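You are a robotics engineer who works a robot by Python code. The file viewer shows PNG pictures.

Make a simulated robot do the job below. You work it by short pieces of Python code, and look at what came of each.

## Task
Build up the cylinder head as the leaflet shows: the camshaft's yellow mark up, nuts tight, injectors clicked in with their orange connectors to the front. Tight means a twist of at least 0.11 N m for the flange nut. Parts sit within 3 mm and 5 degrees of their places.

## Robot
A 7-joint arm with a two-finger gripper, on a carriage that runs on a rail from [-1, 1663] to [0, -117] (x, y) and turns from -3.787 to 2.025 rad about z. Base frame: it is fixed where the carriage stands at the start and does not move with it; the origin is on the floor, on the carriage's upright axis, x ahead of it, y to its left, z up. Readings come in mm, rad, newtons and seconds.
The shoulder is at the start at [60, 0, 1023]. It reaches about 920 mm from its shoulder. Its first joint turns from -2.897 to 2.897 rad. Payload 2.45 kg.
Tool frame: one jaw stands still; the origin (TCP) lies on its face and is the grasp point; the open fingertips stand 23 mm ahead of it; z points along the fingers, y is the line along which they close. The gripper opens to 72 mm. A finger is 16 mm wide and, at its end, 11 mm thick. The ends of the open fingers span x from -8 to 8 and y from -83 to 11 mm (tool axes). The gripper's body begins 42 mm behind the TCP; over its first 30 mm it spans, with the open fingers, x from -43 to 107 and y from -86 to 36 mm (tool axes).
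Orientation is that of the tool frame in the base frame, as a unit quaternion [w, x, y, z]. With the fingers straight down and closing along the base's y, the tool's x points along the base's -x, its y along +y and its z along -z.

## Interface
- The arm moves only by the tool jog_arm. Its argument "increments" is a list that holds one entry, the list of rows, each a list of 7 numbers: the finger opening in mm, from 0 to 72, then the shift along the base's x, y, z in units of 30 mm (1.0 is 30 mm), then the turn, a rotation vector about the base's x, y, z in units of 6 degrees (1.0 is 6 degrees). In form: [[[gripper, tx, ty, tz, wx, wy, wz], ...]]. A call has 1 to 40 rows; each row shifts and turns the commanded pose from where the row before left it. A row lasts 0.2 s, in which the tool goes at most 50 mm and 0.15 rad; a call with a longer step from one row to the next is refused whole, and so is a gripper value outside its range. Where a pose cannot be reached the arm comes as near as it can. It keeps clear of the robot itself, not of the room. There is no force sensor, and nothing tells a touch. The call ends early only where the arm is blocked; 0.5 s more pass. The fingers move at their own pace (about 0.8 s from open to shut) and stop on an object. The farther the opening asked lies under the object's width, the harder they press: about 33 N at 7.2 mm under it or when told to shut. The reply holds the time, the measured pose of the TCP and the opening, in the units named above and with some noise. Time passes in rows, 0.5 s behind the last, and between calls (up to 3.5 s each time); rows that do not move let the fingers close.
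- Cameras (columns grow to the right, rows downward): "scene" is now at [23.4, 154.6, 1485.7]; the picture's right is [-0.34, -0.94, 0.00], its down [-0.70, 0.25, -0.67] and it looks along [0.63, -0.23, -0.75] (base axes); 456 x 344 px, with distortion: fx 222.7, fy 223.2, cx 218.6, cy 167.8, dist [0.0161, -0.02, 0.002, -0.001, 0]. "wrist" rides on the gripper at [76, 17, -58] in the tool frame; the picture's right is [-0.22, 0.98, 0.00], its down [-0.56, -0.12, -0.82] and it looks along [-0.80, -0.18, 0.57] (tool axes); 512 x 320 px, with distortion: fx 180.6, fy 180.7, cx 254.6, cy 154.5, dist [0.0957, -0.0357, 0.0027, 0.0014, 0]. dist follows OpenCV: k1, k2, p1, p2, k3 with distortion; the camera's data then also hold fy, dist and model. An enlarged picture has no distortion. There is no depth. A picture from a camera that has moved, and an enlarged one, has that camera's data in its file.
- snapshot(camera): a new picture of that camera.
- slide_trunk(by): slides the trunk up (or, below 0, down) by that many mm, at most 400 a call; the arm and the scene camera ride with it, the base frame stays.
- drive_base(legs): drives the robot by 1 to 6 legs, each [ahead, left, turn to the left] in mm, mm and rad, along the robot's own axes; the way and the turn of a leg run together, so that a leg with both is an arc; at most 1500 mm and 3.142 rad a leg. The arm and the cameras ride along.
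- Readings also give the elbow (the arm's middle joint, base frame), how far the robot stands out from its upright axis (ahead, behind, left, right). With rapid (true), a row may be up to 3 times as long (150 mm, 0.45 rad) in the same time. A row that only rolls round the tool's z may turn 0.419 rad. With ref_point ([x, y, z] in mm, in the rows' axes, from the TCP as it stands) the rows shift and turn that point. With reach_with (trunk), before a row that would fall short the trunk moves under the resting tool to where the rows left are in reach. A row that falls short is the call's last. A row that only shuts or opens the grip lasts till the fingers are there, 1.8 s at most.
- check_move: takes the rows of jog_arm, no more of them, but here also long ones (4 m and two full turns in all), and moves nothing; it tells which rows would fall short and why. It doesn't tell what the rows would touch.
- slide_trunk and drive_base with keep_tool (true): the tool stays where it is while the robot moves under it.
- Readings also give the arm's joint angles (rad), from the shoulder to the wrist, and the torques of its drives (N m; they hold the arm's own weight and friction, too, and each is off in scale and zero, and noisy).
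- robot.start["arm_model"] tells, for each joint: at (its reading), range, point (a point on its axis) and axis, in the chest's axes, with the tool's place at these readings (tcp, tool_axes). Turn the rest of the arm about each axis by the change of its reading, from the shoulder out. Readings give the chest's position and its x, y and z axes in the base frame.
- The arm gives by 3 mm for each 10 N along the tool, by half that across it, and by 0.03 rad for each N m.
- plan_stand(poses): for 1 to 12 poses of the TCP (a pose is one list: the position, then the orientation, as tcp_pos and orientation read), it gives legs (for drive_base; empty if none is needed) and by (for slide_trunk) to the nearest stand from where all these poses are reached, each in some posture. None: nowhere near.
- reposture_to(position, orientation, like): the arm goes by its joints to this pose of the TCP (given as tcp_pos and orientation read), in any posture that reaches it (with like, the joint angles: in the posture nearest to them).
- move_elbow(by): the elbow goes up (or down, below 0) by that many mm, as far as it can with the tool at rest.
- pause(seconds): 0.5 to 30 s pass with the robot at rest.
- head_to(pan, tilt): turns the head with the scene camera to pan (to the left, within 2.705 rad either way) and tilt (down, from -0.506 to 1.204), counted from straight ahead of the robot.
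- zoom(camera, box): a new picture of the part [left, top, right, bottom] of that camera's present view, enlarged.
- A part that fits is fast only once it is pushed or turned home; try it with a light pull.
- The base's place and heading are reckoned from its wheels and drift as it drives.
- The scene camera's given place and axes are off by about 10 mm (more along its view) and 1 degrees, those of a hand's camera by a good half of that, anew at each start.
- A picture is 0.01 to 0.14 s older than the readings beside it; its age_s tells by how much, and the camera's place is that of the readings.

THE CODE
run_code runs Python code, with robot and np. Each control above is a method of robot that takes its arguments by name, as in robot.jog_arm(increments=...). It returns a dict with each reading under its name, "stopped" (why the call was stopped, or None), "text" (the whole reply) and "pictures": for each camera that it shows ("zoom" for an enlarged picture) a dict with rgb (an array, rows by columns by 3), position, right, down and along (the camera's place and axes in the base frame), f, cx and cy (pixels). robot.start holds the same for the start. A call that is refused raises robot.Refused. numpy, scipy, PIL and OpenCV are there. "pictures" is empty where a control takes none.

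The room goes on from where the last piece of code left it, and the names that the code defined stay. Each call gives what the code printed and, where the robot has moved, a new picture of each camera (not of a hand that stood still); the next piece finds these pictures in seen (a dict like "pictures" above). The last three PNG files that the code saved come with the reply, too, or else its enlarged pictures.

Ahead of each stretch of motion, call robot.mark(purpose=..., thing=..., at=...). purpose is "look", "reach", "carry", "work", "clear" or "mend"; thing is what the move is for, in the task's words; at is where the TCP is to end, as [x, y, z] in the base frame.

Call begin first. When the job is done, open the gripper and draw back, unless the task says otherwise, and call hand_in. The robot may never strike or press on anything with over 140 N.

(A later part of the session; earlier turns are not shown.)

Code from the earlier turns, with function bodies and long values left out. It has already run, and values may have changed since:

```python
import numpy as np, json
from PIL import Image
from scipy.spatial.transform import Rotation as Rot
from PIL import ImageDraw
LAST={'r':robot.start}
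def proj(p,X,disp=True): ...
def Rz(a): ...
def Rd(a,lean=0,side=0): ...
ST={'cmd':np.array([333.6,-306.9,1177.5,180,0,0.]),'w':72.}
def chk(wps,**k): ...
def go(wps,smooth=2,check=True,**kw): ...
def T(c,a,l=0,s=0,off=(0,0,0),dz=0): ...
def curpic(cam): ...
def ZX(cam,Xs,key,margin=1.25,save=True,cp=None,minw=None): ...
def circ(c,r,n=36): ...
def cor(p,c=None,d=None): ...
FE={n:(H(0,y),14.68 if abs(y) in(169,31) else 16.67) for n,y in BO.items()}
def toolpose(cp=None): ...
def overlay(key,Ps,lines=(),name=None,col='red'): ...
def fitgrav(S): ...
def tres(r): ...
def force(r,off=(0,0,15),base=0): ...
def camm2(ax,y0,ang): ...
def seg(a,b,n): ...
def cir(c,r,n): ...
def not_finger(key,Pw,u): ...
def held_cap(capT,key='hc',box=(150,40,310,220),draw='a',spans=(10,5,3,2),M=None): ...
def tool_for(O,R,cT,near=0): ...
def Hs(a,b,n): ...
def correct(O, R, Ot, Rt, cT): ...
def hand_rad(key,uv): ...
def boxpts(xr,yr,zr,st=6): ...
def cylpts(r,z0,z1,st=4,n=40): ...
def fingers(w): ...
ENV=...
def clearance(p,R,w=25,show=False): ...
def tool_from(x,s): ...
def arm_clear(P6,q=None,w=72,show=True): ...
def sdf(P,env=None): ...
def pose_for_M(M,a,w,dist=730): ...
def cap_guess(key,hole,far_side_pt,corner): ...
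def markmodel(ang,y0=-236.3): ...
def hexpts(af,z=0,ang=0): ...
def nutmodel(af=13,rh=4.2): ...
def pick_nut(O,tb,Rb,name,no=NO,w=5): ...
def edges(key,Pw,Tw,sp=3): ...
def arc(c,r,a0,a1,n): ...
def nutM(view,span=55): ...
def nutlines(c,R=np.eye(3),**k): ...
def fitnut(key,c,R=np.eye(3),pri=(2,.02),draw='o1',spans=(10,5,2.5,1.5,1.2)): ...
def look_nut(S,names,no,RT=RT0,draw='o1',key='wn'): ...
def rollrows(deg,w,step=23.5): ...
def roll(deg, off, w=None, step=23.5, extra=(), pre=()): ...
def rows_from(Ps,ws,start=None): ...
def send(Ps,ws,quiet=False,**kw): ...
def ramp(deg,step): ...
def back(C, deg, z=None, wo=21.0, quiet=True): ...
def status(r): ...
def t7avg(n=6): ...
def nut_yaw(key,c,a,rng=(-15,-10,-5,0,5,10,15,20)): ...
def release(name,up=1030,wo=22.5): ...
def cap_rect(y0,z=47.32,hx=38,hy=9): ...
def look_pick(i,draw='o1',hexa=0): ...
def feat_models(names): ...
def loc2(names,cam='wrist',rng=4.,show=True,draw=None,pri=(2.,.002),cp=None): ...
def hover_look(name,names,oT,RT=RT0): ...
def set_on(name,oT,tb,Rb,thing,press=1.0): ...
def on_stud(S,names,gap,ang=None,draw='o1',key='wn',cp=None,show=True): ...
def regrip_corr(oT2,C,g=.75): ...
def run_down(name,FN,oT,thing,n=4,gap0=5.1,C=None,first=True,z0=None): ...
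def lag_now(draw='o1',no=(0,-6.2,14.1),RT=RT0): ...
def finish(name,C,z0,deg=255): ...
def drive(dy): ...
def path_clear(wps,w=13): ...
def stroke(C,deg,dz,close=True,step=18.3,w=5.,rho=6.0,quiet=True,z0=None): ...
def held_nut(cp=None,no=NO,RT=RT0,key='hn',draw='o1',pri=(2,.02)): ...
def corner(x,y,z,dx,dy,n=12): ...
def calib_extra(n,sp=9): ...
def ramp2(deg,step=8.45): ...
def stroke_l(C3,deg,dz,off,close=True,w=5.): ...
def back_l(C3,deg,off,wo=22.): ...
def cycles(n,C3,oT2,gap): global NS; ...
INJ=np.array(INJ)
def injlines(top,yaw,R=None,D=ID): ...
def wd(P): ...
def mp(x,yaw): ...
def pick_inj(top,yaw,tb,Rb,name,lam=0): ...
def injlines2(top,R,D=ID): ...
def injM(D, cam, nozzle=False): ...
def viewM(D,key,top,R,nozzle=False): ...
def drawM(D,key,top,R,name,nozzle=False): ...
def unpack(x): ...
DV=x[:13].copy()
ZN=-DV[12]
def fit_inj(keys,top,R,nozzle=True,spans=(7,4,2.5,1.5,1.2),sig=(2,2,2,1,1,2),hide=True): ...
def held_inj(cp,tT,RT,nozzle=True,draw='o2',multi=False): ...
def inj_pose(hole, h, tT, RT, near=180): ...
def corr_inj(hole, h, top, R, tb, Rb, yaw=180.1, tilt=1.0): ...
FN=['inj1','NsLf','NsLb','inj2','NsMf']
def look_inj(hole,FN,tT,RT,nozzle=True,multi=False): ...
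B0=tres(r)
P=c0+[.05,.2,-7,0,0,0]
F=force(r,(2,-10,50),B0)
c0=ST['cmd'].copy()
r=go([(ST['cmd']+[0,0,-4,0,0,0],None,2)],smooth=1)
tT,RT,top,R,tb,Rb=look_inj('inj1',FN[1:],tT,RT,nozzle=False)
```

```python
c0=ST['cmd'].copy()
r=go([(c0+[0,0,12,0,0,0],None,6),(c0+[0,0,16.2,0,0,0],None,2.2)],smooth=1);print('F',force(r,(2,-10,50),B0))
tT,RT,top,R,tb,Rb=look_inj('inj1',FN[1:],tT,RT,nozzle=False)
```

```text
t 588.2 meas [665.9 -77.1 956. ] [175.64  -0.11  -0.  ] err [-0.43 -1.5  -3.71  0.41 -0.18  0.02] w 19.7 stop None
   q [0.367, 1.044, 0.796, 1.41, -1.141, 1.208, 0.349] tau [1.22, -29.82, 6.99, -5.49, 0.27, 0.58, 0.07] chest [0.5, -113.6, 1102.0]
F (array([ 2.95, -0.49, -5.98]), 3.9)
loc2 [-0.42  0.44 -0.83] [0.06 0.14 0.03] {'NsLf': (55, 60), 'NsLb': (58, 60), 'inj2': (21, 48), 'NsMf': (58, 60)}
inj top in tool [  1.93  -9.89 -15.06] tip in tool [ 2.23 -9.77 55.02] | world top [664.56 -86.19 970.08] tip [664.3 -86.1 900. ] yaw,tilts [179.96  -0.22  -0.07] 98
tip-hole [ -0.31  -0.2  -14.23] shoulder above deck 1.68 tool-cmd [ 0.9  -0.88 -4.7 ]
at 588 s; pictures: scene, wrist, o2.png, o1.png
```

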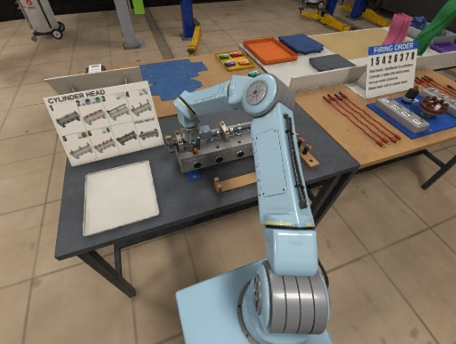

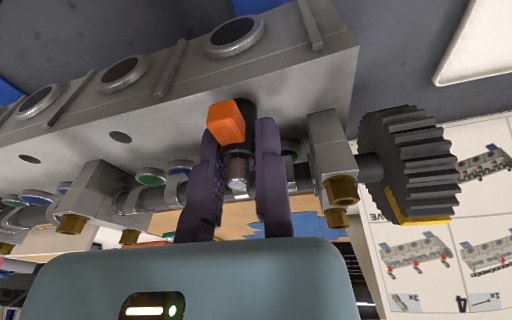

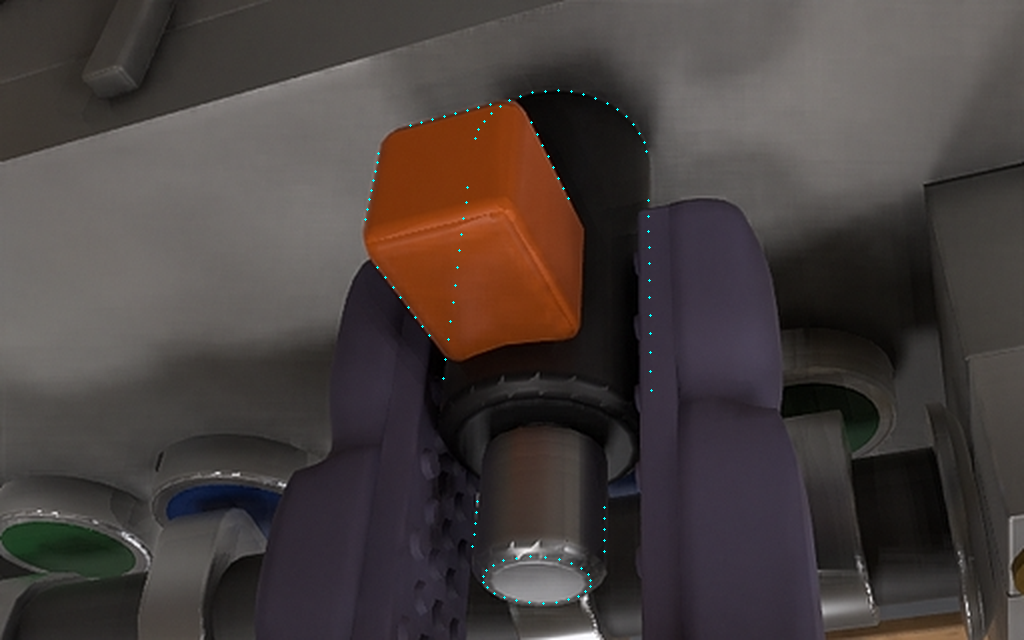

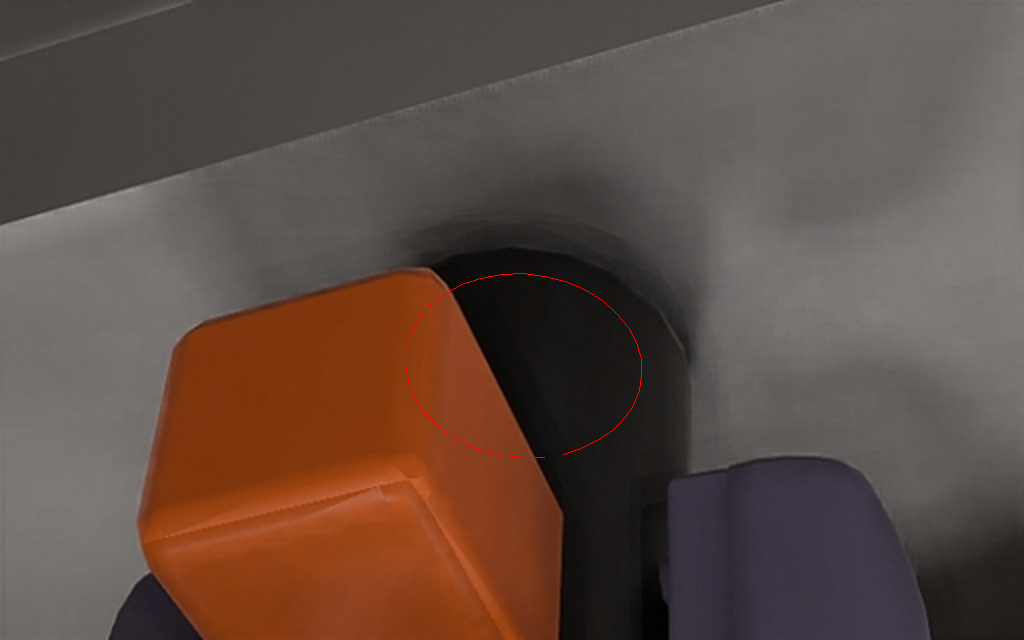

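```python
SEAT=970.1
def release_inj(name,back=3.0,up=48):
    c0=ST['cmd'].copy();R=Rd(*c0[3:]);ty=R[:,1];c1=c0+[0,0,-back,0,0,0]
    robot.mark(purpose='clear',thing=name,at=[float(x) for x in c1[:3]+ty*3+[0,0,up]])
    return go([(c1,None,3.5),(c1+[*(ty*1.5),0,0,0],29,2),(c1+[*(ty*3.3),0,0,0],29,2),(c1+[*(ty*3.3+[0,0,12]),0,0,0],29,12),(c1+[*(ty*3.3+[0,0,up]),0,0,0],29,20)],smooth=1)
def add_placed(h): c=FE[h][0];ENV['P'+h]=((c[0]-26,c[0]+10.5),(c[1]-10.5,c[1]+10.5),(914,970.5))
r=release_inj('injector 1');add_placed('inj1')
cp=loc2(['NsLf','NsLb','inj2','NsMf']);ZX('wrist',np.concatenate(injlines(top,180)),'wv',cp=cp,save=False,margin=1.1)
t_,R_,n_=fit_inj(['wv'],top,R,False);print('placed',t_,np.degrees(Rot.from_matrix(R_).as_euler('ZYX')),n_);drawM(DV,'wv',t_,R_,'o2')
tb,Rb=toolpose(cp);ST['cmd'][:3]=tb+[.3,0,1.]
G=np.array([0,-9.9,12.]);GD=26.
Pg=T(INJ[2]-[0,0,GD],274,0,0,G+[0,-3.5,0])
robot.mark(purpose='reach',thing='injector 2',at=[float(x) for x in Pg[:3]])
wps=[(np.r_[645,-130,1016,186,0,0],29),(np.r_[600,-420,1005,243,0,0],29),(np.r_[Pg[0]+2,Pg[1]+18,Pg[2]+82,269,0,0],29),(Pg+[0,0,49,0,0,0],29,22)]
print(chk(wps+[(Pg,None)]),path_clear(wps,29));assert min(path_clear(wps,29))>7
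r=go(wps)
def look_src(i,draw='o1'):
    cp=curpic('wrist');ZX('wrist',np.concatenate(injlines(INJ[i],-86)),'wi',cp=cp,save=False,margin=1.25)
    ds=[(0,0,0),(0,0,2),(0,0,-2),(2,0,0),(-2,0,0),(0,2,0),(0,-2,0)]
    top,R,n=max([fit_inj(['wi'],INJ[i]+d,Rz(np.radians(-86)),False,spans=(9,6,4,2.5,1.5,1.2),sig=(2,2,2,.4,.4,2)) for d in ds],key=lambda t:t[2])
    drawM(DV,'wi',top,R,draw);tb,Rb=toolpose(cp);yaw=np.degrees(np.arctan2(R[1,0],R[0,0]));print('src',top,top-INJ[i],yaw,n,'tool-cmd',tb-ST['cmd'][:3]);return top,yaw,tb,Rb
top,yaw,tb,Rb=look_src(2)
```

```text
t 589.9 meas [ 666.6  -72.8 1005.1] [175.64  -0.11  -0.  ] err [-0.   -0.49  0.39  0.41 -0.18  0.02] w 28.4 stop None
   q [0.361, 0.972, 0.808, 1.382, -1.1, 1.293, 0.279] tau [0.32, -25.05, 5.53, -6.44, -0.09, 0.1, -0.03] chest [0.1, -113.6, 1102.3]
loc2 [ 0.77 -1.08  0.01] [ 0.07  0.1  -0.  ] {'NsLf': (53, 60), 'NsLb': (58, 60), 'inj2': (22, 48), 'NsMf': (60, 60)}
placed [664.48 -86.08 969.54] [-179.72    0.45    0.01] 67
('every row is in reach', 20) [12.6, 32.3, 44.7, 12.0]
t 593.9 meas [ 569.9 -595.9  910. ] [274.13   0.09   0.24] err [-0.6  -0.31 -2.15  0.13  0.09  0.24] w 28.4 stop None
   q [1.026, 1.333, 0.834, 0.826, -1.288, 1.471, -2.484] tau [1.46, -30.72, 4.63, -5.65, 0.01, -0.05, 0.11] chest [0.0, -113.6, 1102.2]
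src [ 582.61 -595.76  879.65] [-1.26 -1.1   2.51] -86.00796976766807 77 tool-cmd [-0.74  0.94 -1.12]
at 594 s; pictures: scene, wrist, o2.png, o1.png
```

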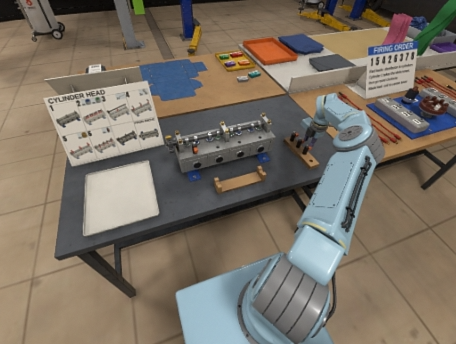

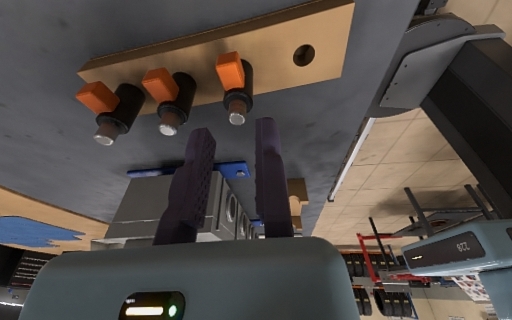

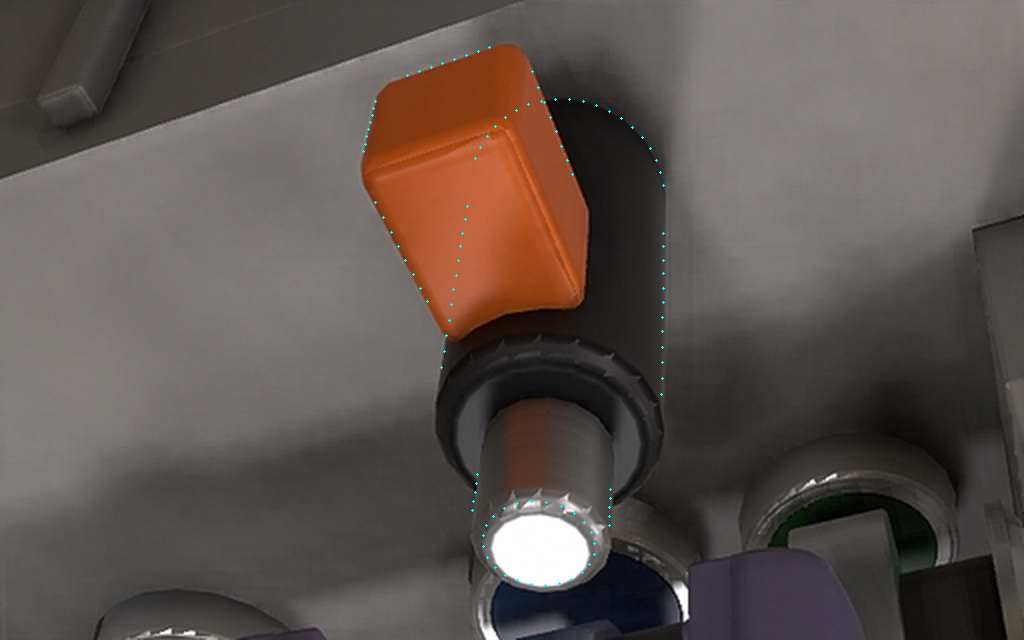

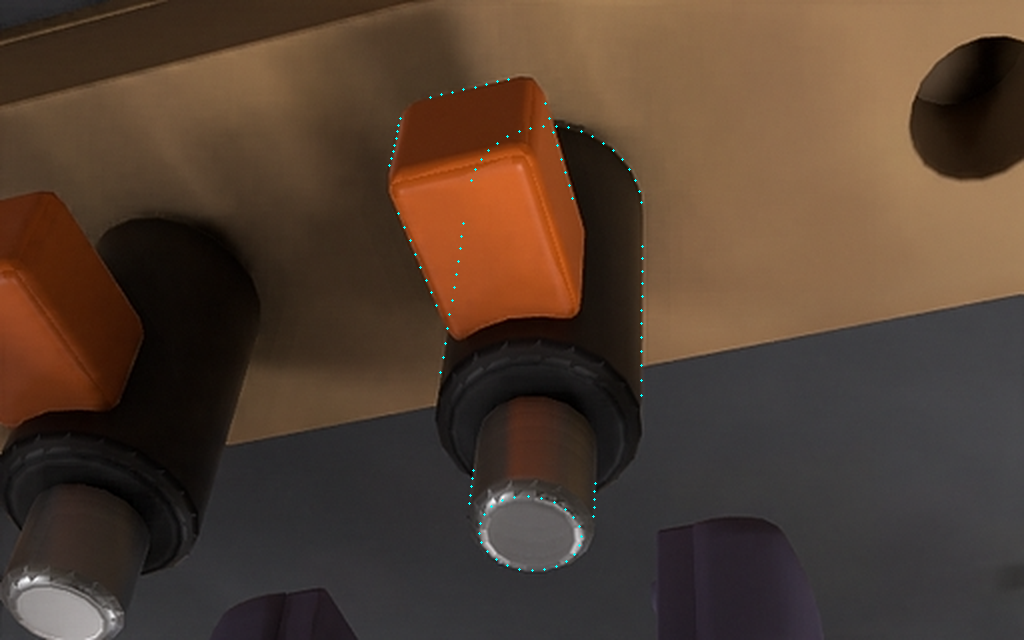

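```python
def carry_inj(i,hole,name,lam=0,mids=None):
    r=LAST['r'];assert 19<r['width']<21.5,r['width']
    cp=curpic('wrist');tT,RT,top,R=held_inj(cp,G+Rd(0,lam).T@[0,0,GD],Rd(0,lam).T,False,draw=None,multi=True)
    ENV.pop('I%d'%i,None);c0=ST['cmd'].copy();Ph=inj_pose(hole,10.5,tT,RT)
    robot.mark(purpose='carry',thing=name,at=[float(x) for x in Ph[:3]-[0,0,25]])
    wps=[(c0+[0,0,6,0,0,0],None,6),(c0+[0,0,30,0,0,0],None,12),(c0+[0,4,58,-1,0,0],None,28)]+mids(c0,Ph)+[(Ph+[-6,-12,13,5,0,0],None),(Ph,None,14)]
    t=chk(wps);m=path_clear(wps,21);print(t,m);assert min(m[2:])>8
    return go(wps),tT,RT
r=pick_inj(top,yaw,tb,Rb,'injector 2');print(force(r))
r,tT,RT=carry_inj(2,'inj2','injector 2',0,lambda c0,Ph:[(np.r_[595,-500,985,252,0,0],None),(np.r_[630,-340,1000,218,0,0],None)])
FN=['inj2','NsMf','NsMb','NsLf','inj3']
tT,RT,top,R,tb,Rb=look_inj('inj2',FN,tT,RT,multi=True)
```

```text
t 596.0 meas [ 570.3 -597.   865.8] [274.13  -0.17  -0.16] err [-2.97  0.4  -0.98  0.36  0.04  0.18] w 19.7 stop None
   q [1.0, 1.414, 0.808, 0.761, -1.281, 1.433, -2.491] tau [1.04, -30.49, 4.82, -5.43, -0.03, -0.06, 0.05] chest [-0.8, -113.9, 1103.3]
(array([-0.04, -0.06,  0.06]), 1.4)
inj top in tool [ -0.3   -9.68 -14.22] tip in tool [-0.34 -9.61 55.85] | world top [ 580.92 -596.89  879.74] tip [ 580.66 -596.79  809.66] yaw,tilts [-85.57   0.1   -0.21] 105
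('every row is in reach', 21) [12.1, 12.2, 18.4, 34.3, 38.0, 14.9, 16.0]
t 600.6 meas [ 662.5 -175.6  980.3] [180.46  -0.12  -0.11] err [-1.98  0.64 -0.28  0.5  -0.15 -0.17] w 19.7 stop None
   q [0.546, 1.018, 0.827, 1.408, -1.147, 1.253, 0.082] tau [0.45, -25.37, 5.19, -5.88, -0.21, 0.08, 0.03] chest [-0.7, -114.0, 1103.8]
loc2 [ 0.76  0.23 -1.03] [-0.01 -0.04 -0.  ] {'inj2': (33, 48), 'NsMf': (32, 60), 'NsMb': (2, 60), 'inj3': (48, 48)}
inj top in tool [ -0.14  -9.65 -14.36] tip in tool [-0.32 -9.57 55.72] | world top [ 663.86 -185.06  992.53] tip [ 664.25 -185.15  922.45] yaw,tilts [-179.74    0.32    0.08] 191
tip-hole [-0.53  0.74  8.22] shoulder above deck 24.13 tool-cmd [-0.77  0.79 -2.43]
at 601 s; pictures: scene, wrist, o2.png, o1.png
```

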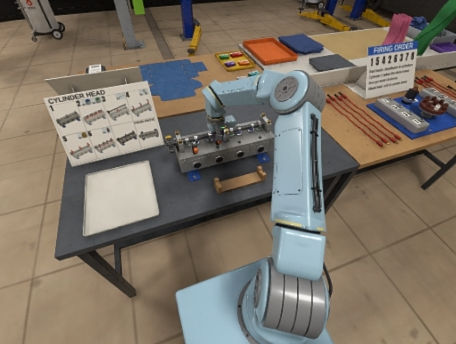

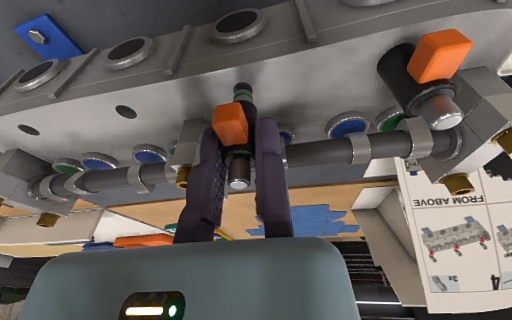

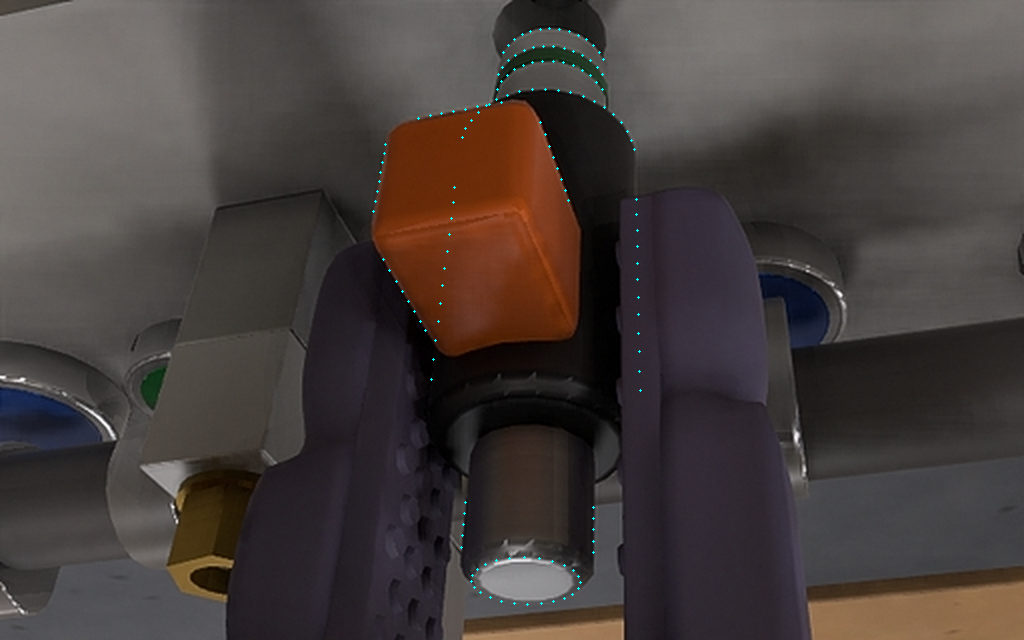

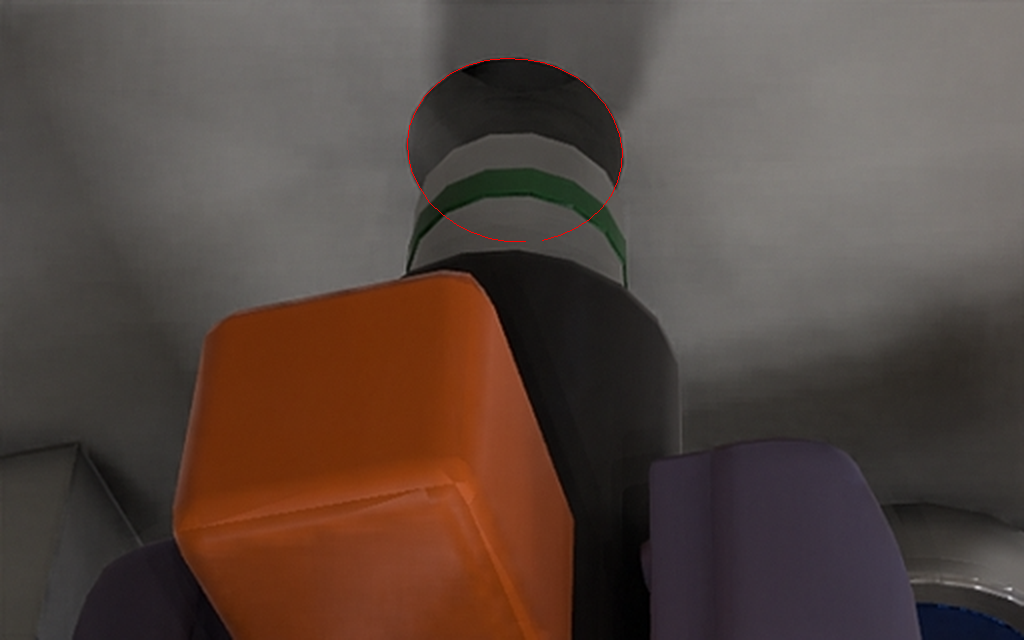

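```python
def insert_inj(hole,name,FN,tT,RT,top,R,tb,Rb,press=11.):
    P=corr_inj(hole,2.5,top,R,tb,Rb);r=go([(P,None,3.6)],smooth=1)
    tT,RT,top,R,tb,Rb=look_inj(hole,FN,tT,RT);B0=tres(r);off=tT+RT@[0,0,-62]
    e=FE[hole][0]-(top+R@[0,0,-ZN])
    if np.linalg.norm(e[:2])>1.0: print('off centre');return tT,RT,top,R,tb,Rb,B0,False
    drop=top[2]-SEAT;c0=ST['cmd'].copy()+[.8*e[0],.8*e[1],0,0,0,0]
    r=go([(c0+[0,0,-7,0,0,0],None,3.5)],smooth=1);F=force(r,off,B0);print('F in',F)
    if F[0][2]>5.5: print('blocked');return tT,RT,top,R,tb,Rb,B0,False
    robot.mark(purpose='work',thing=name,at=[float(x) for x in c0[:3]-[0,0,drop]])
    r=go([(c0+[0,0,-drop+1,0,0,0],None,5),(c0+[0,0,-drop-press,0,0,0],None,3)],smooth=1);print('F press',force(r,off,B0))
    tT,RT,top,R,tb,Rb=look_inj(hole,FN[1:],tT,RT,False);z1=top[2]
    if abs(z1-SEAT)>1: print('not home');return tT,RT,top,R,tb,Rb,B0,False
    r=go([(c0+[0,0,-drop-1,0,0,0],None,5.5),(c0+[0,0,-drop+3.3,0,0,0],None,2.2)],smooth=1);print('F pull',force(r,off,B0))
    tT,RT,top,R,tb,Rb=look_inj(hole,FN[1:],tT,RT,False);print('moved on pull',round(top[2]-z1,2))
    return tT,RT,top,R,tb,Rb,B0,abs(top[2]-z1)<.6
FN=['inj2','NsMf','NsLb','inj3','inj4']
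tT,RT,top,R,tb,Rb,B0,ok=insert_inj('inj2','injector 2',FN,tT,RT,top,R,tb,Rb);print(ok)
```

```text
t 601.3 meas [ 664.8 -177.5  973.3] [179.77   0.34  -0.11] err [-0.56 -0.45 -1.57 -0.02 -0.01 -0.1 ] w 19.7 stop None
   q [0.541, 1.03, 0.82, 1.395, -1.143, 1.258, 0.079] tau [1.08, -26.41, 5.58, -5.89, -0.13, 0.19, -0.04] chest [-0.6, -113.9, 1103.8]
loc2 [ 0.71  0.19 -0.58] [-0.02  0.03  0.17] {'inj2': (21, 48), 'NsMf': (23, 60), 'NsLb': (57, 60), 'inj3': (44, 48), 'inj4': (48, 48)}
inj top in tool [ -0.16  -9.7  -14.34] tip in tool [-0.33 -9.58 55.74] | world top [ 665.59 -186.12  987.08] tip [ 665.29 -185.79  917.  ] yaw,tilts [179.75  -0.25  -0.26] 190
tip-hole [0.51 0.11 2.77] shoulder above deck 18.68 tool-cmd [ 0.    0.68 -2.1 ]
t 602.2 meas [ 664.3 -176.7  967.8] [179.77   0.34  -0.11] err [-0.65  0.44 -0.07 -0.02 -0.01 -0.1 ] w 19.7 stop None
   q [0.539, 1.037, 0.815, 1.4, -1.145, 1.244, 0.089] tau [0.77, -25.86, 5.22, -5.37, -0.23, 0.02, 0.02] chest [-0.8, -113.9, 1103.8]
F in (array([-0.76,  0.04,  1.93]), 2.4)
t 603.6 meas [ 664.1 -175.7  955.6] [179.77   0.11   0.  ] err [-0.85  1.44  8.71 -0.02 -0.24  0.02] w 19.7 stop None
   q [0.532, 1.052, 0.801, 1.403, -1.148, 1.22, 0.106] tau [-0.23, -11.96, 1.26, -1.19, -0.13, -0.41, -0.04] chest [-3.4, -114.7, 1104.5]
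F press (array([-2.97, -1.  , 25.88]), 3.0)
loc2 [ 1.4   0.7  -0.53] [-0.04  0.03 -0.01] {'NsMf': (15, 60), 'NsLb': (51, 60), 'inj3': (48, 48), 'inj4': (48, 48)}
inj top in tool [ -0.3   -9.72 -14.26] tip in tool [-0.27 -9.83 55.82] | world top [ 664.44 -185.93  970.41] tip [ 664.28 -186.12  900.33] yaw,tilts [179.48  -0.13   0.15] 109
tip-hole [ -0.5   -0.22 -13.9 ] shoulder above deck 2.0 tool-cmd [-0.81  0.91  9.25]
t 604.6 meas [ 664.2 -175.8  955.7] [179.77   0.23   0.  ] err [-0.75  1.34 -5.49 -0.02 -0.13  0.02] w 19.7 stop None
   q [0.534, 1.045, 0.799, 1.408, -1.141, 1.216, 0.105] tau [1.13, -29.62, 6.58, -8.49, -0.37, -0.07, -0.08] chest [0.3, -114.6, 1102.0]
F pull (array([-1.59,  0.55, -6.  ]), 3.1)
loc2 [0.19 0.27 0.96] [-0.06  0.07  0.07] {'NsMf': (15, 60), 'NsLb': (49, 60), 'inj3': (47, 48), 'inj4': (45, 45)}
inj top in tool [ -0.34  -9.75 -14.22] tip in tool [-0.29 -9.84 55.86] | world top [ 664.59 -186.05  970.39] tip [ 664.28 -186.12  900.31] yaw,tilts [179.45  -0.26   0.06] 107
tip-hole [ -0.5   -0.22 -13.92] shoulder above deck 1.99 tool-cmd [-0.73  0.84 -5.01]
moved on pull -0.01
True
at 605 s; pictures: scene, wrist, o2.png, o1.png
```

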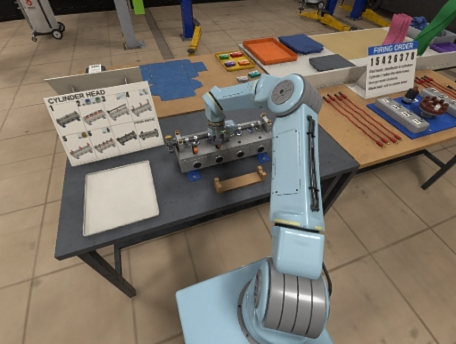

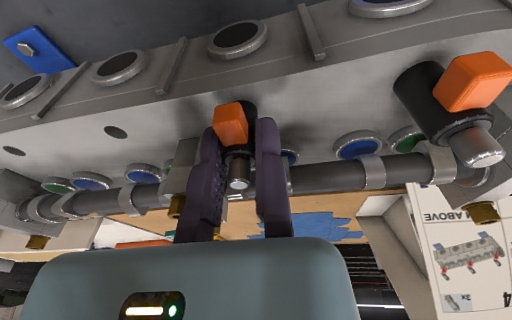

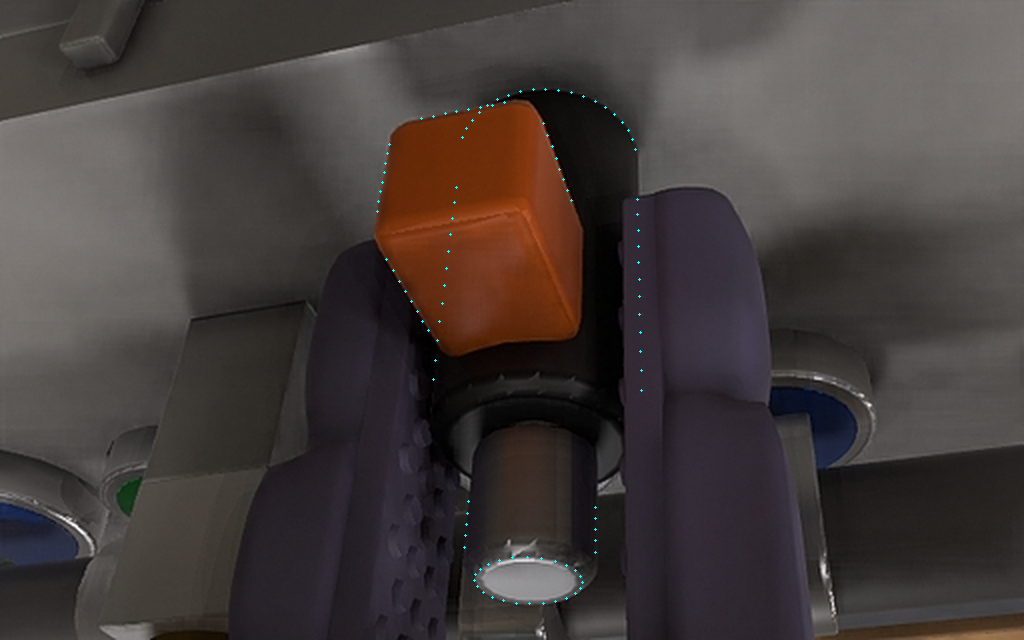

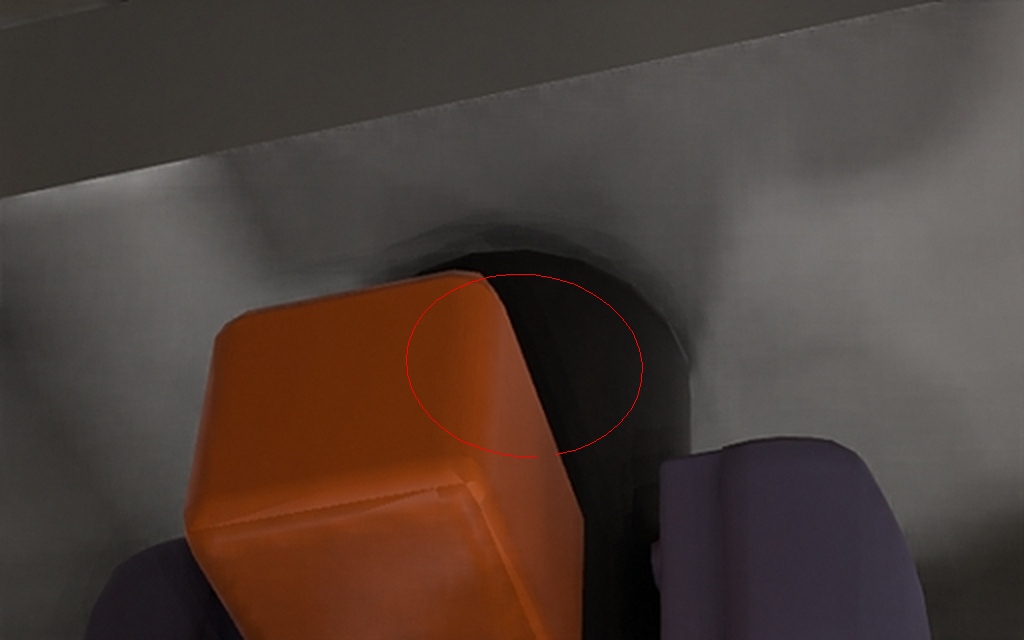

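```python
r=release_inj('injector 2',3.3);add_placed('inj2')
cp=loc2(['NsMf','NsLb','inj3','inj4']);ZX('wrist',np.concatenate(injlines(top,180)),'wv',cp=cp,save=False,margin=1.1)
t_,R_,n_=fit_inj(['wv'],top,R,False);print('placed',t_,np.degrees(Rot.from_matrix(R_).as_euler('ZYX')),n_);drawM(DV,'wv',t_,R_,'o2')
tb,Rb=toolpose(cp);ST['cmd'][:3]=tb+[.3,0,1.]
INJ[:2]+=[-1.3,-.8,1.5]
LA=25.;Pg=T(INJ[0]-[0,0,GD],274,LA,0,G+[0,-3.5,0]);sh=np.array(r['chest position'])+[60,0,0]
Pf=T(FE['inj3'][0]+[0,0,56-GD],180,LA,0,G);print(wd(Pg),wd(Pg+[0,0,49,0,0,0]),wd(Pf));clearance(Pf[:3],Rd(*Pf[3:]),29,True);clearance(Pg[:3],Rd(*Pg[3:]),29,True)
robot.mark(purpose='reach',thing='injector 3',at=[float(x) for x in Pg[:3]])
wps=[(np.r_[655,-235,1018,190,2,0],29),(np.r_[655,-470,1020,245,17,0],29),(np.r_[Pg[0]-1,Pg[1]+18,Pg[2]+85,269,LA,0],29),(Pg+[0,0,49,0,0,0],29,22)]
print(chk(wps+[(Pg,None)]),path_clear(wps,29));assert min(path_clear(wps,29))>7
r=go(wps)
top,yaw,tb,Rb=look_src(0)
```

```text
t 606.3 meas [ 664.3 -174.6 1005.6] [179.77   0.11   0.  ] err [-0.66 -0.76 -0.29 -0.02 -0.24  0.02] w 28.4 stop None
   q [0.541, 0.983, 0.834, 1.384, -1.126, 1.311, 0.045] tau [0.17, -25.11, 5.41, -6.18, -0.15, 0.18, 0.02] chest [0.3, -114.7, 1102.5]
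loc2 [0.53 1.06 0.77] [0.01 0.13 0.11] {'NsMf': (6, 60), 'NsLb': (58, 60), 'inj3': (48, 48), 'inj4': (48, 48)}
placed [ 664.88 -186.04  969.47] [-179.63    0.46   -0.09] 67
723.6 720.2 705.4
{'body': (12.4, 'pedM'), 'box': (13.8, 'pedM'), 'ring': (35.7, 'pedM'), 'neck': (59.2, 'pedM'), 'wrist': (105.0, 'pedM'), 'cam': (69.6, 'pedM'), 'fing': (14.0, 'pedM')} wrist [ 746.78 -276.   1119.69]
{'body': (27.1, 'I0'), 'box': (38.0, 'I0'), 'ring': (57.4, 'I1'), 'neck': (44.4, 'pedR'), 'wrist': (33.8, 'pedR'), 'cam': (66.9, 'I1'), 'fing': (3.6, 'I0')} wrist [ 663.52 -507.36 1028.35]
('every row is in reach', 19) [13.0, 21.3, 41.0, 11.8]
t 610.1 meas [ 667.5 -583.3  913.3] [274.02  24.92  -0.14] err [-1.37  0.62  0.53  0.02 -0.08 -0.14] w 28.4 stop None
   q [0.738, 1.388, 0.634, 0.609, -1.463, 1.304, -2.211] tau [0.57, -31.04, 2.88, -7.29, -0.33, -0.23, 0.05] chest [-0.6, -113.3, 1103.1]
src [ 679.85 -589.61  881.04] [-2.74 -1.56  2.15] -86.18303812910564 65 tool-cmd [-2.23 -0.01 -0.67]
at 610 s; pictures: scene, wrist, o2.png, o1.png
```

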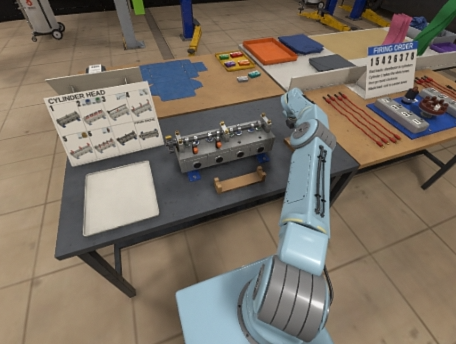

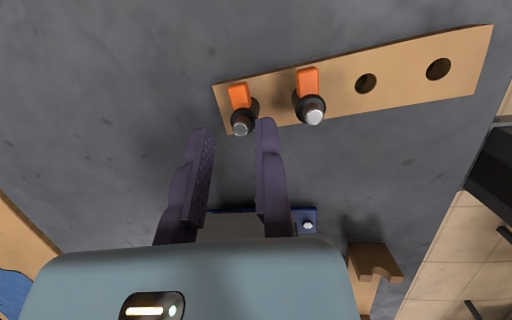

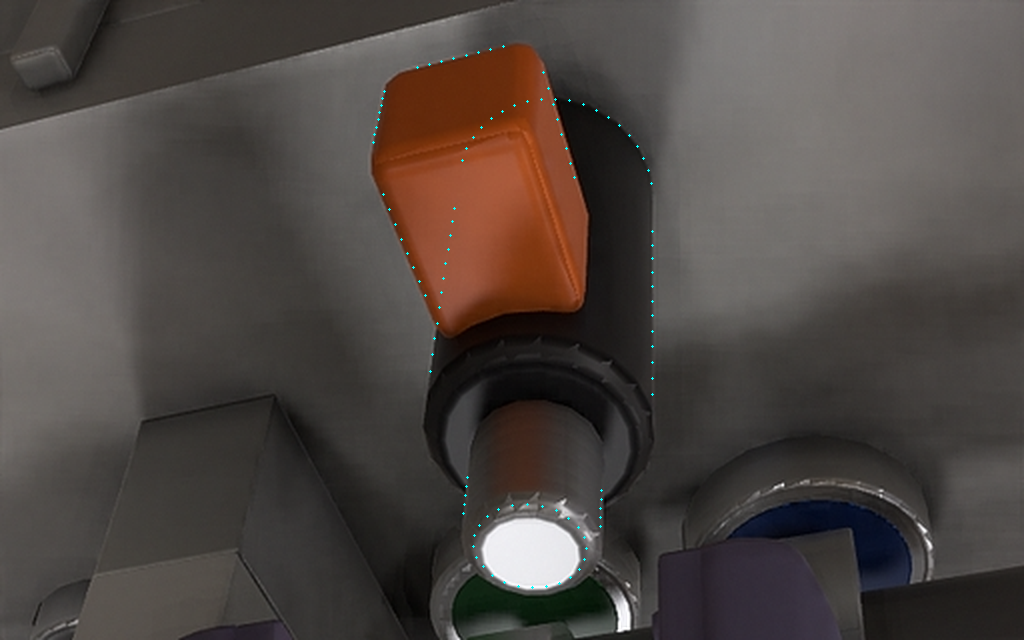

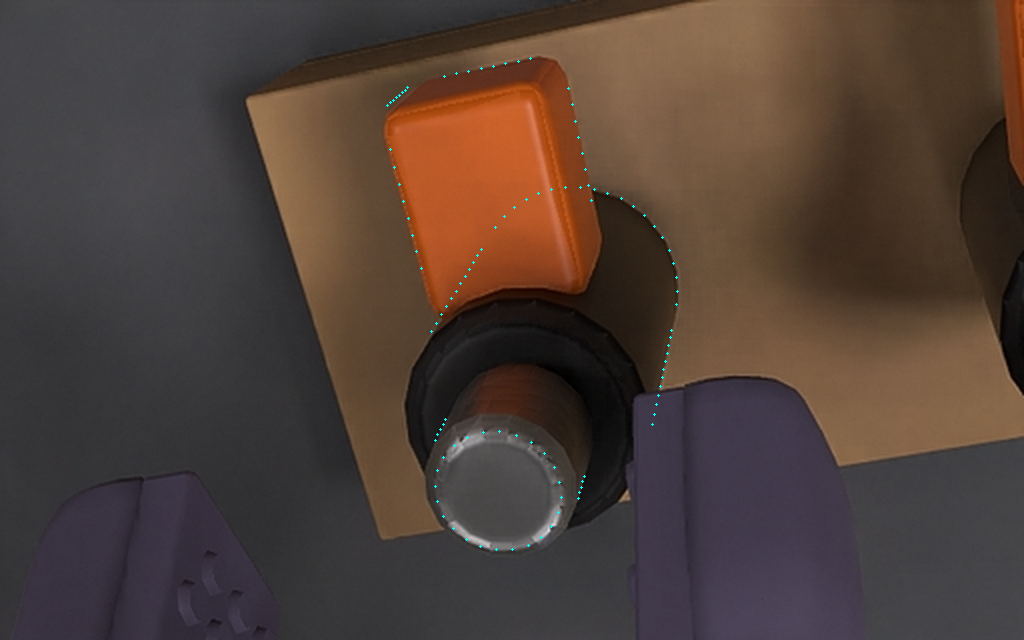

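```python
arm_clear(Pg,w=29)
r=pick_inj(top,yaw,tb,Rb,'injector 3',LA);print(force(r))
r,tT,RT=carry_inj(0,'inj3','injector 3',LA,lambda c0,Ph:[(np.r_[655,-535,990,255,LA,0],None),(np.r_[640,-420,1003,220,LA,0],None)])
FN=['inj3','NsMf','NsRf','NsMb','NsRb','inj4']
tT,RT,top,R,tb,Rb=look_inj('inj3',FN,tT,RT,False,multi=True)
ZX('scene',np.r_[circ(FE['inj3'][0],25),circ(FE['inj3'][0]+[0,0,50],25)],'s57')
```

```text
q [ 0.72  1.49  0.63  0.52 -1.47  1.26 -2.21] err 0.0 dist 725.2 forearm 40.0 pedR
{'body': (27.1, 'I0'), 'box': (38.0, 'I0'), 'ring': (57.4, 'I1'), 'neck': (44.4, 'pedR'), 'wrist': (33.8, 'pedR'), 'cam': (66.9, 'I1'), 'fing': (3.6, 'I0')} wrist [ 663.52 -507.36 1028.35]
t 612.1 meas [ 670.7 -585.2  865.5] [274.02  24.92  -0.14] err [-0.97  0.01 -1.09  0.4  -0.09 -0.33] w 19.5 stop None
   q [0.709, 1.489, 0.616, 0.504, -1.447, 1.269, -2.224] tau [1.1, -31.11, 2.19, -7.32, -0.47, -0.22, 0.1] chest [-0.3, -113.3, 1103.0]
(array([0.6 , 0.03, 0.42]), 1.3)
inj top in tool [ 10.72  -9.49 -11.05] tip in tool [-19.79  -9.11  52.04] | world top [ 679.52 -589.48  880.26] tip [ 678.94 -588.64  810.19] yaw,tilts [-84.67   0.72  -0.41] 73
('every row is in reach', 21) [10.4, 10.7, 17.0, 33.1, 23.9, 23.7, 15.6]
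t 616.7 meas [ 668.6 -275.8  978.9] [178.98  26.12   0.36] err [-1.4   0.79 -1.24  0.41  0.31  0.  ] w 19.5 stop None
   q [0.4, 1.227, 0.539, 0.747, -1.274, 2.131, -0.744] tau [0.9, -29.71, 2.87, -7.26, -0.24, 0.34, 0.07] chest [-0.3, -113.3, 1102.7]
loc2 [ 0.48 -0.3  -1.34] [-0.05  0.02  0.08] {'inj3': (18, 48), 'NsMf': (44, 60), 'NsRf': (45, 60), 'NsMb': (42, 60), 'NsRb': (12, 60), 'inj4': (44, 48)}
inj top in tool [ 10.9   -9.38 -11.1 ] tip in tool [-19.74  -9.1   51.93] | world top [ 664.5  -284.54  993.1 ] tip [ 664.39 -284.53  923.02] yaw,tilts [-179.4    -0.09   -0.01] 84
tip-hole [-0.57  1.37  8.79] shoulder above deck 24.7 tool-cmd [-0.43  1.3  -1.84]
at 617 s; pictures: scene, wrist, o2.png, o1.png, s57.png
```

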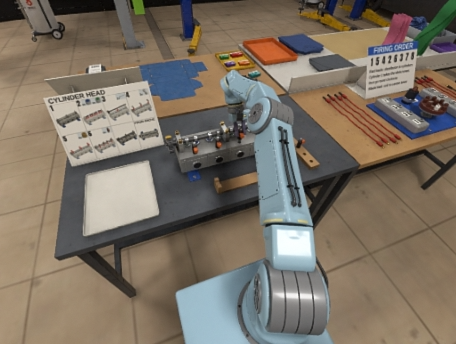

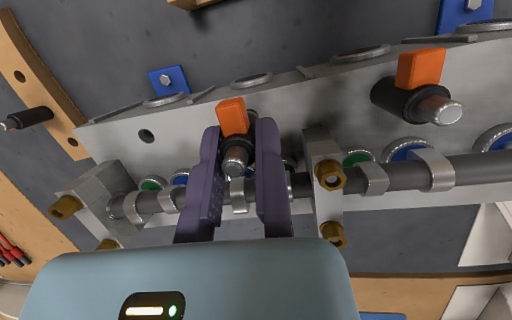

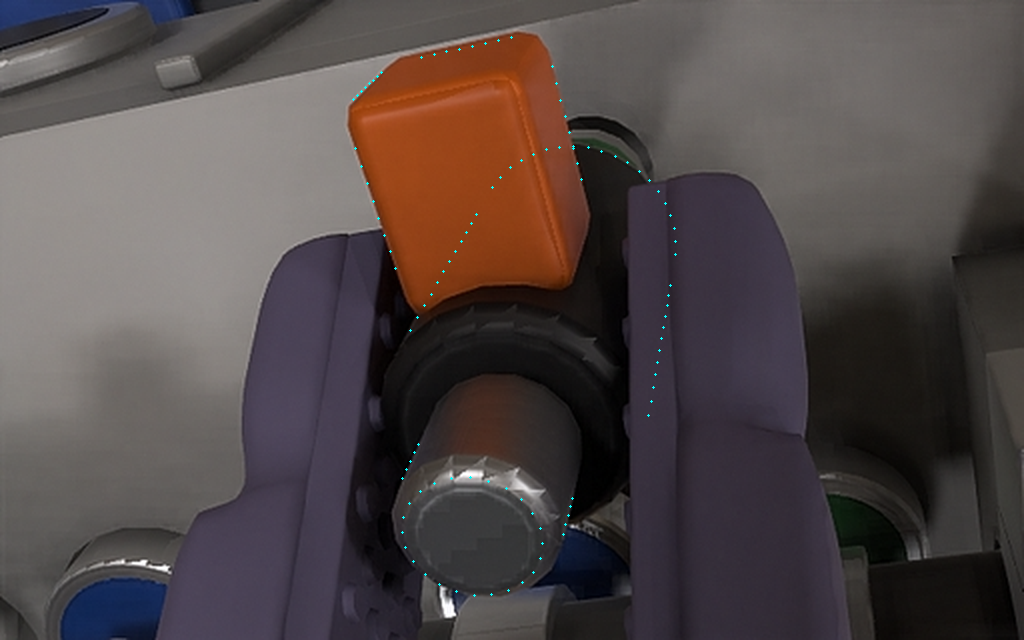

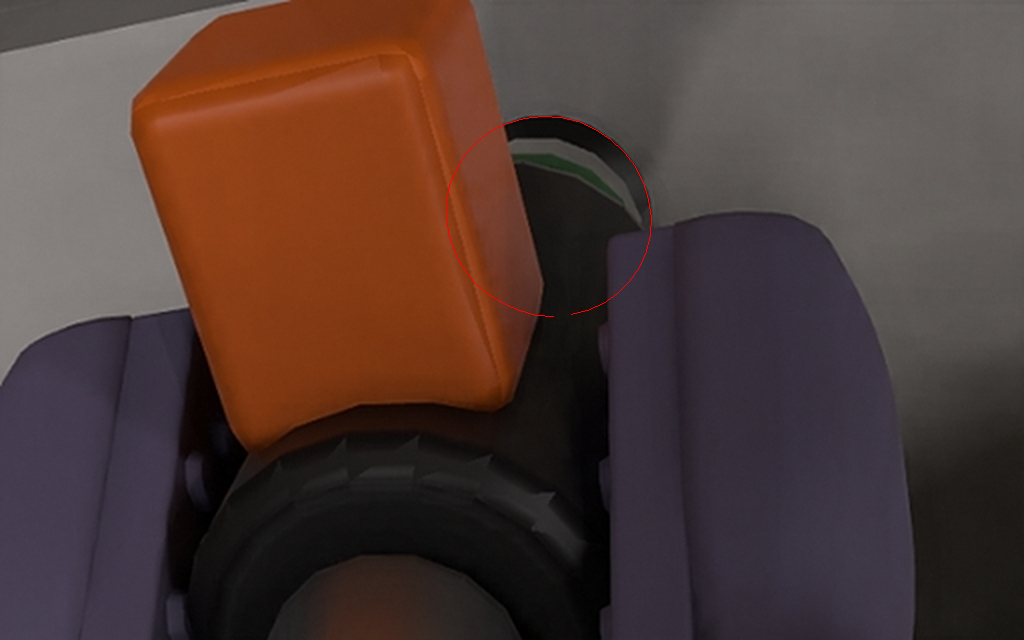

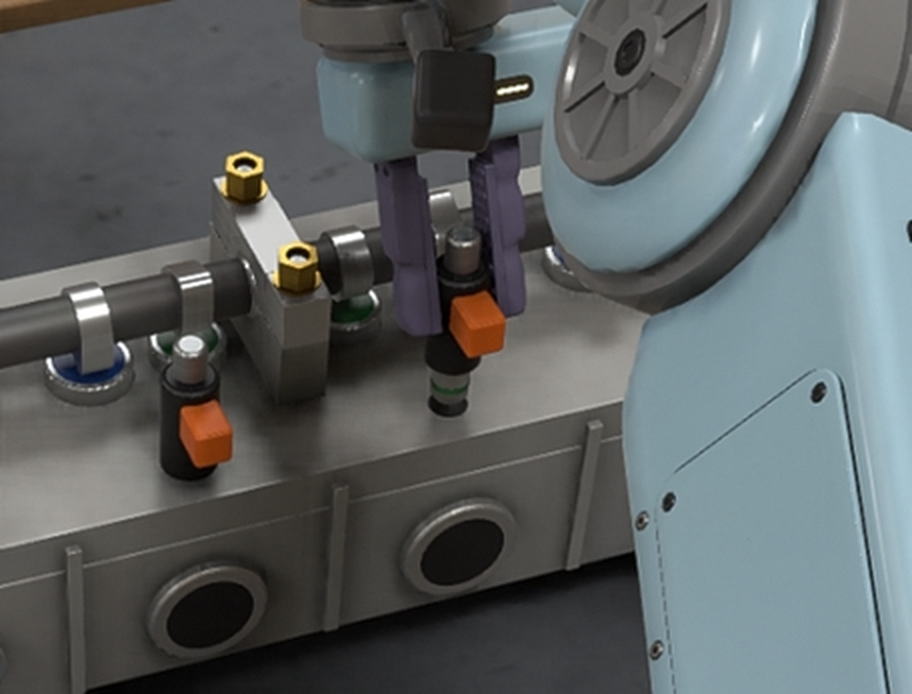

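```python
tT,RT,top,R,tb,Rb=look_inj('inj3',FN,tT,RT,True)
overlay('wk',viewM(DV,'wk',top,R,True)[0][-42:],[circ(FE['inj3'][0],7.36)],name='o1',col='cyan')
p=cor('s57');u=proj(p,top-[0,0,50])[0]
I=Image.fromarray(p['rgb']).resize((912*3,p['rgb'].shape[0]*6),Image.BICUBIC);d=ImageDraw.Draw(I)
for L in injlines2(top,R)[:1]+injlines2(top,R)[3:4]+injlines2(top,R)[-1:]+[circ(FE['inj3'][0],7.36)]: d.line([tuple(x) for x in (proj(p,L)+.5)*3-.5],fill='cyan')
c=(u+.5)*3;I.crop((int(c[0]-350),int(c[1]-450),int(c[0]+350),int(c[1]+300))).save('o3.png')
```

```text
loc2 [ 0.49 -0.31 -1.31] [-0.04  0.03  0.07] {'inj3': (20, 48), 'NsMf': (43, 60), 'NsRf': (52, 60), 'NsMb': (39, 60), 'NsRb': (14, 60), 'inj4': (37, 48)}
inj top in tool [ 10.21  -9.56 -10.95] tip in tool [-19.28  -9.7   52.62] | world top [ 665.05 -284.73  992.68] tip [ 663.65 -285.11  922.61] yaw,tilts [179.64  -1.14   0.32] 113
tip-hole [-1.31  0.78  8.38] shoulder above deck 24.29 tool-cmd [-0.43  1.3  -1.82]
at 617 s; pictures: o2.png, o1.png, o3.png
```

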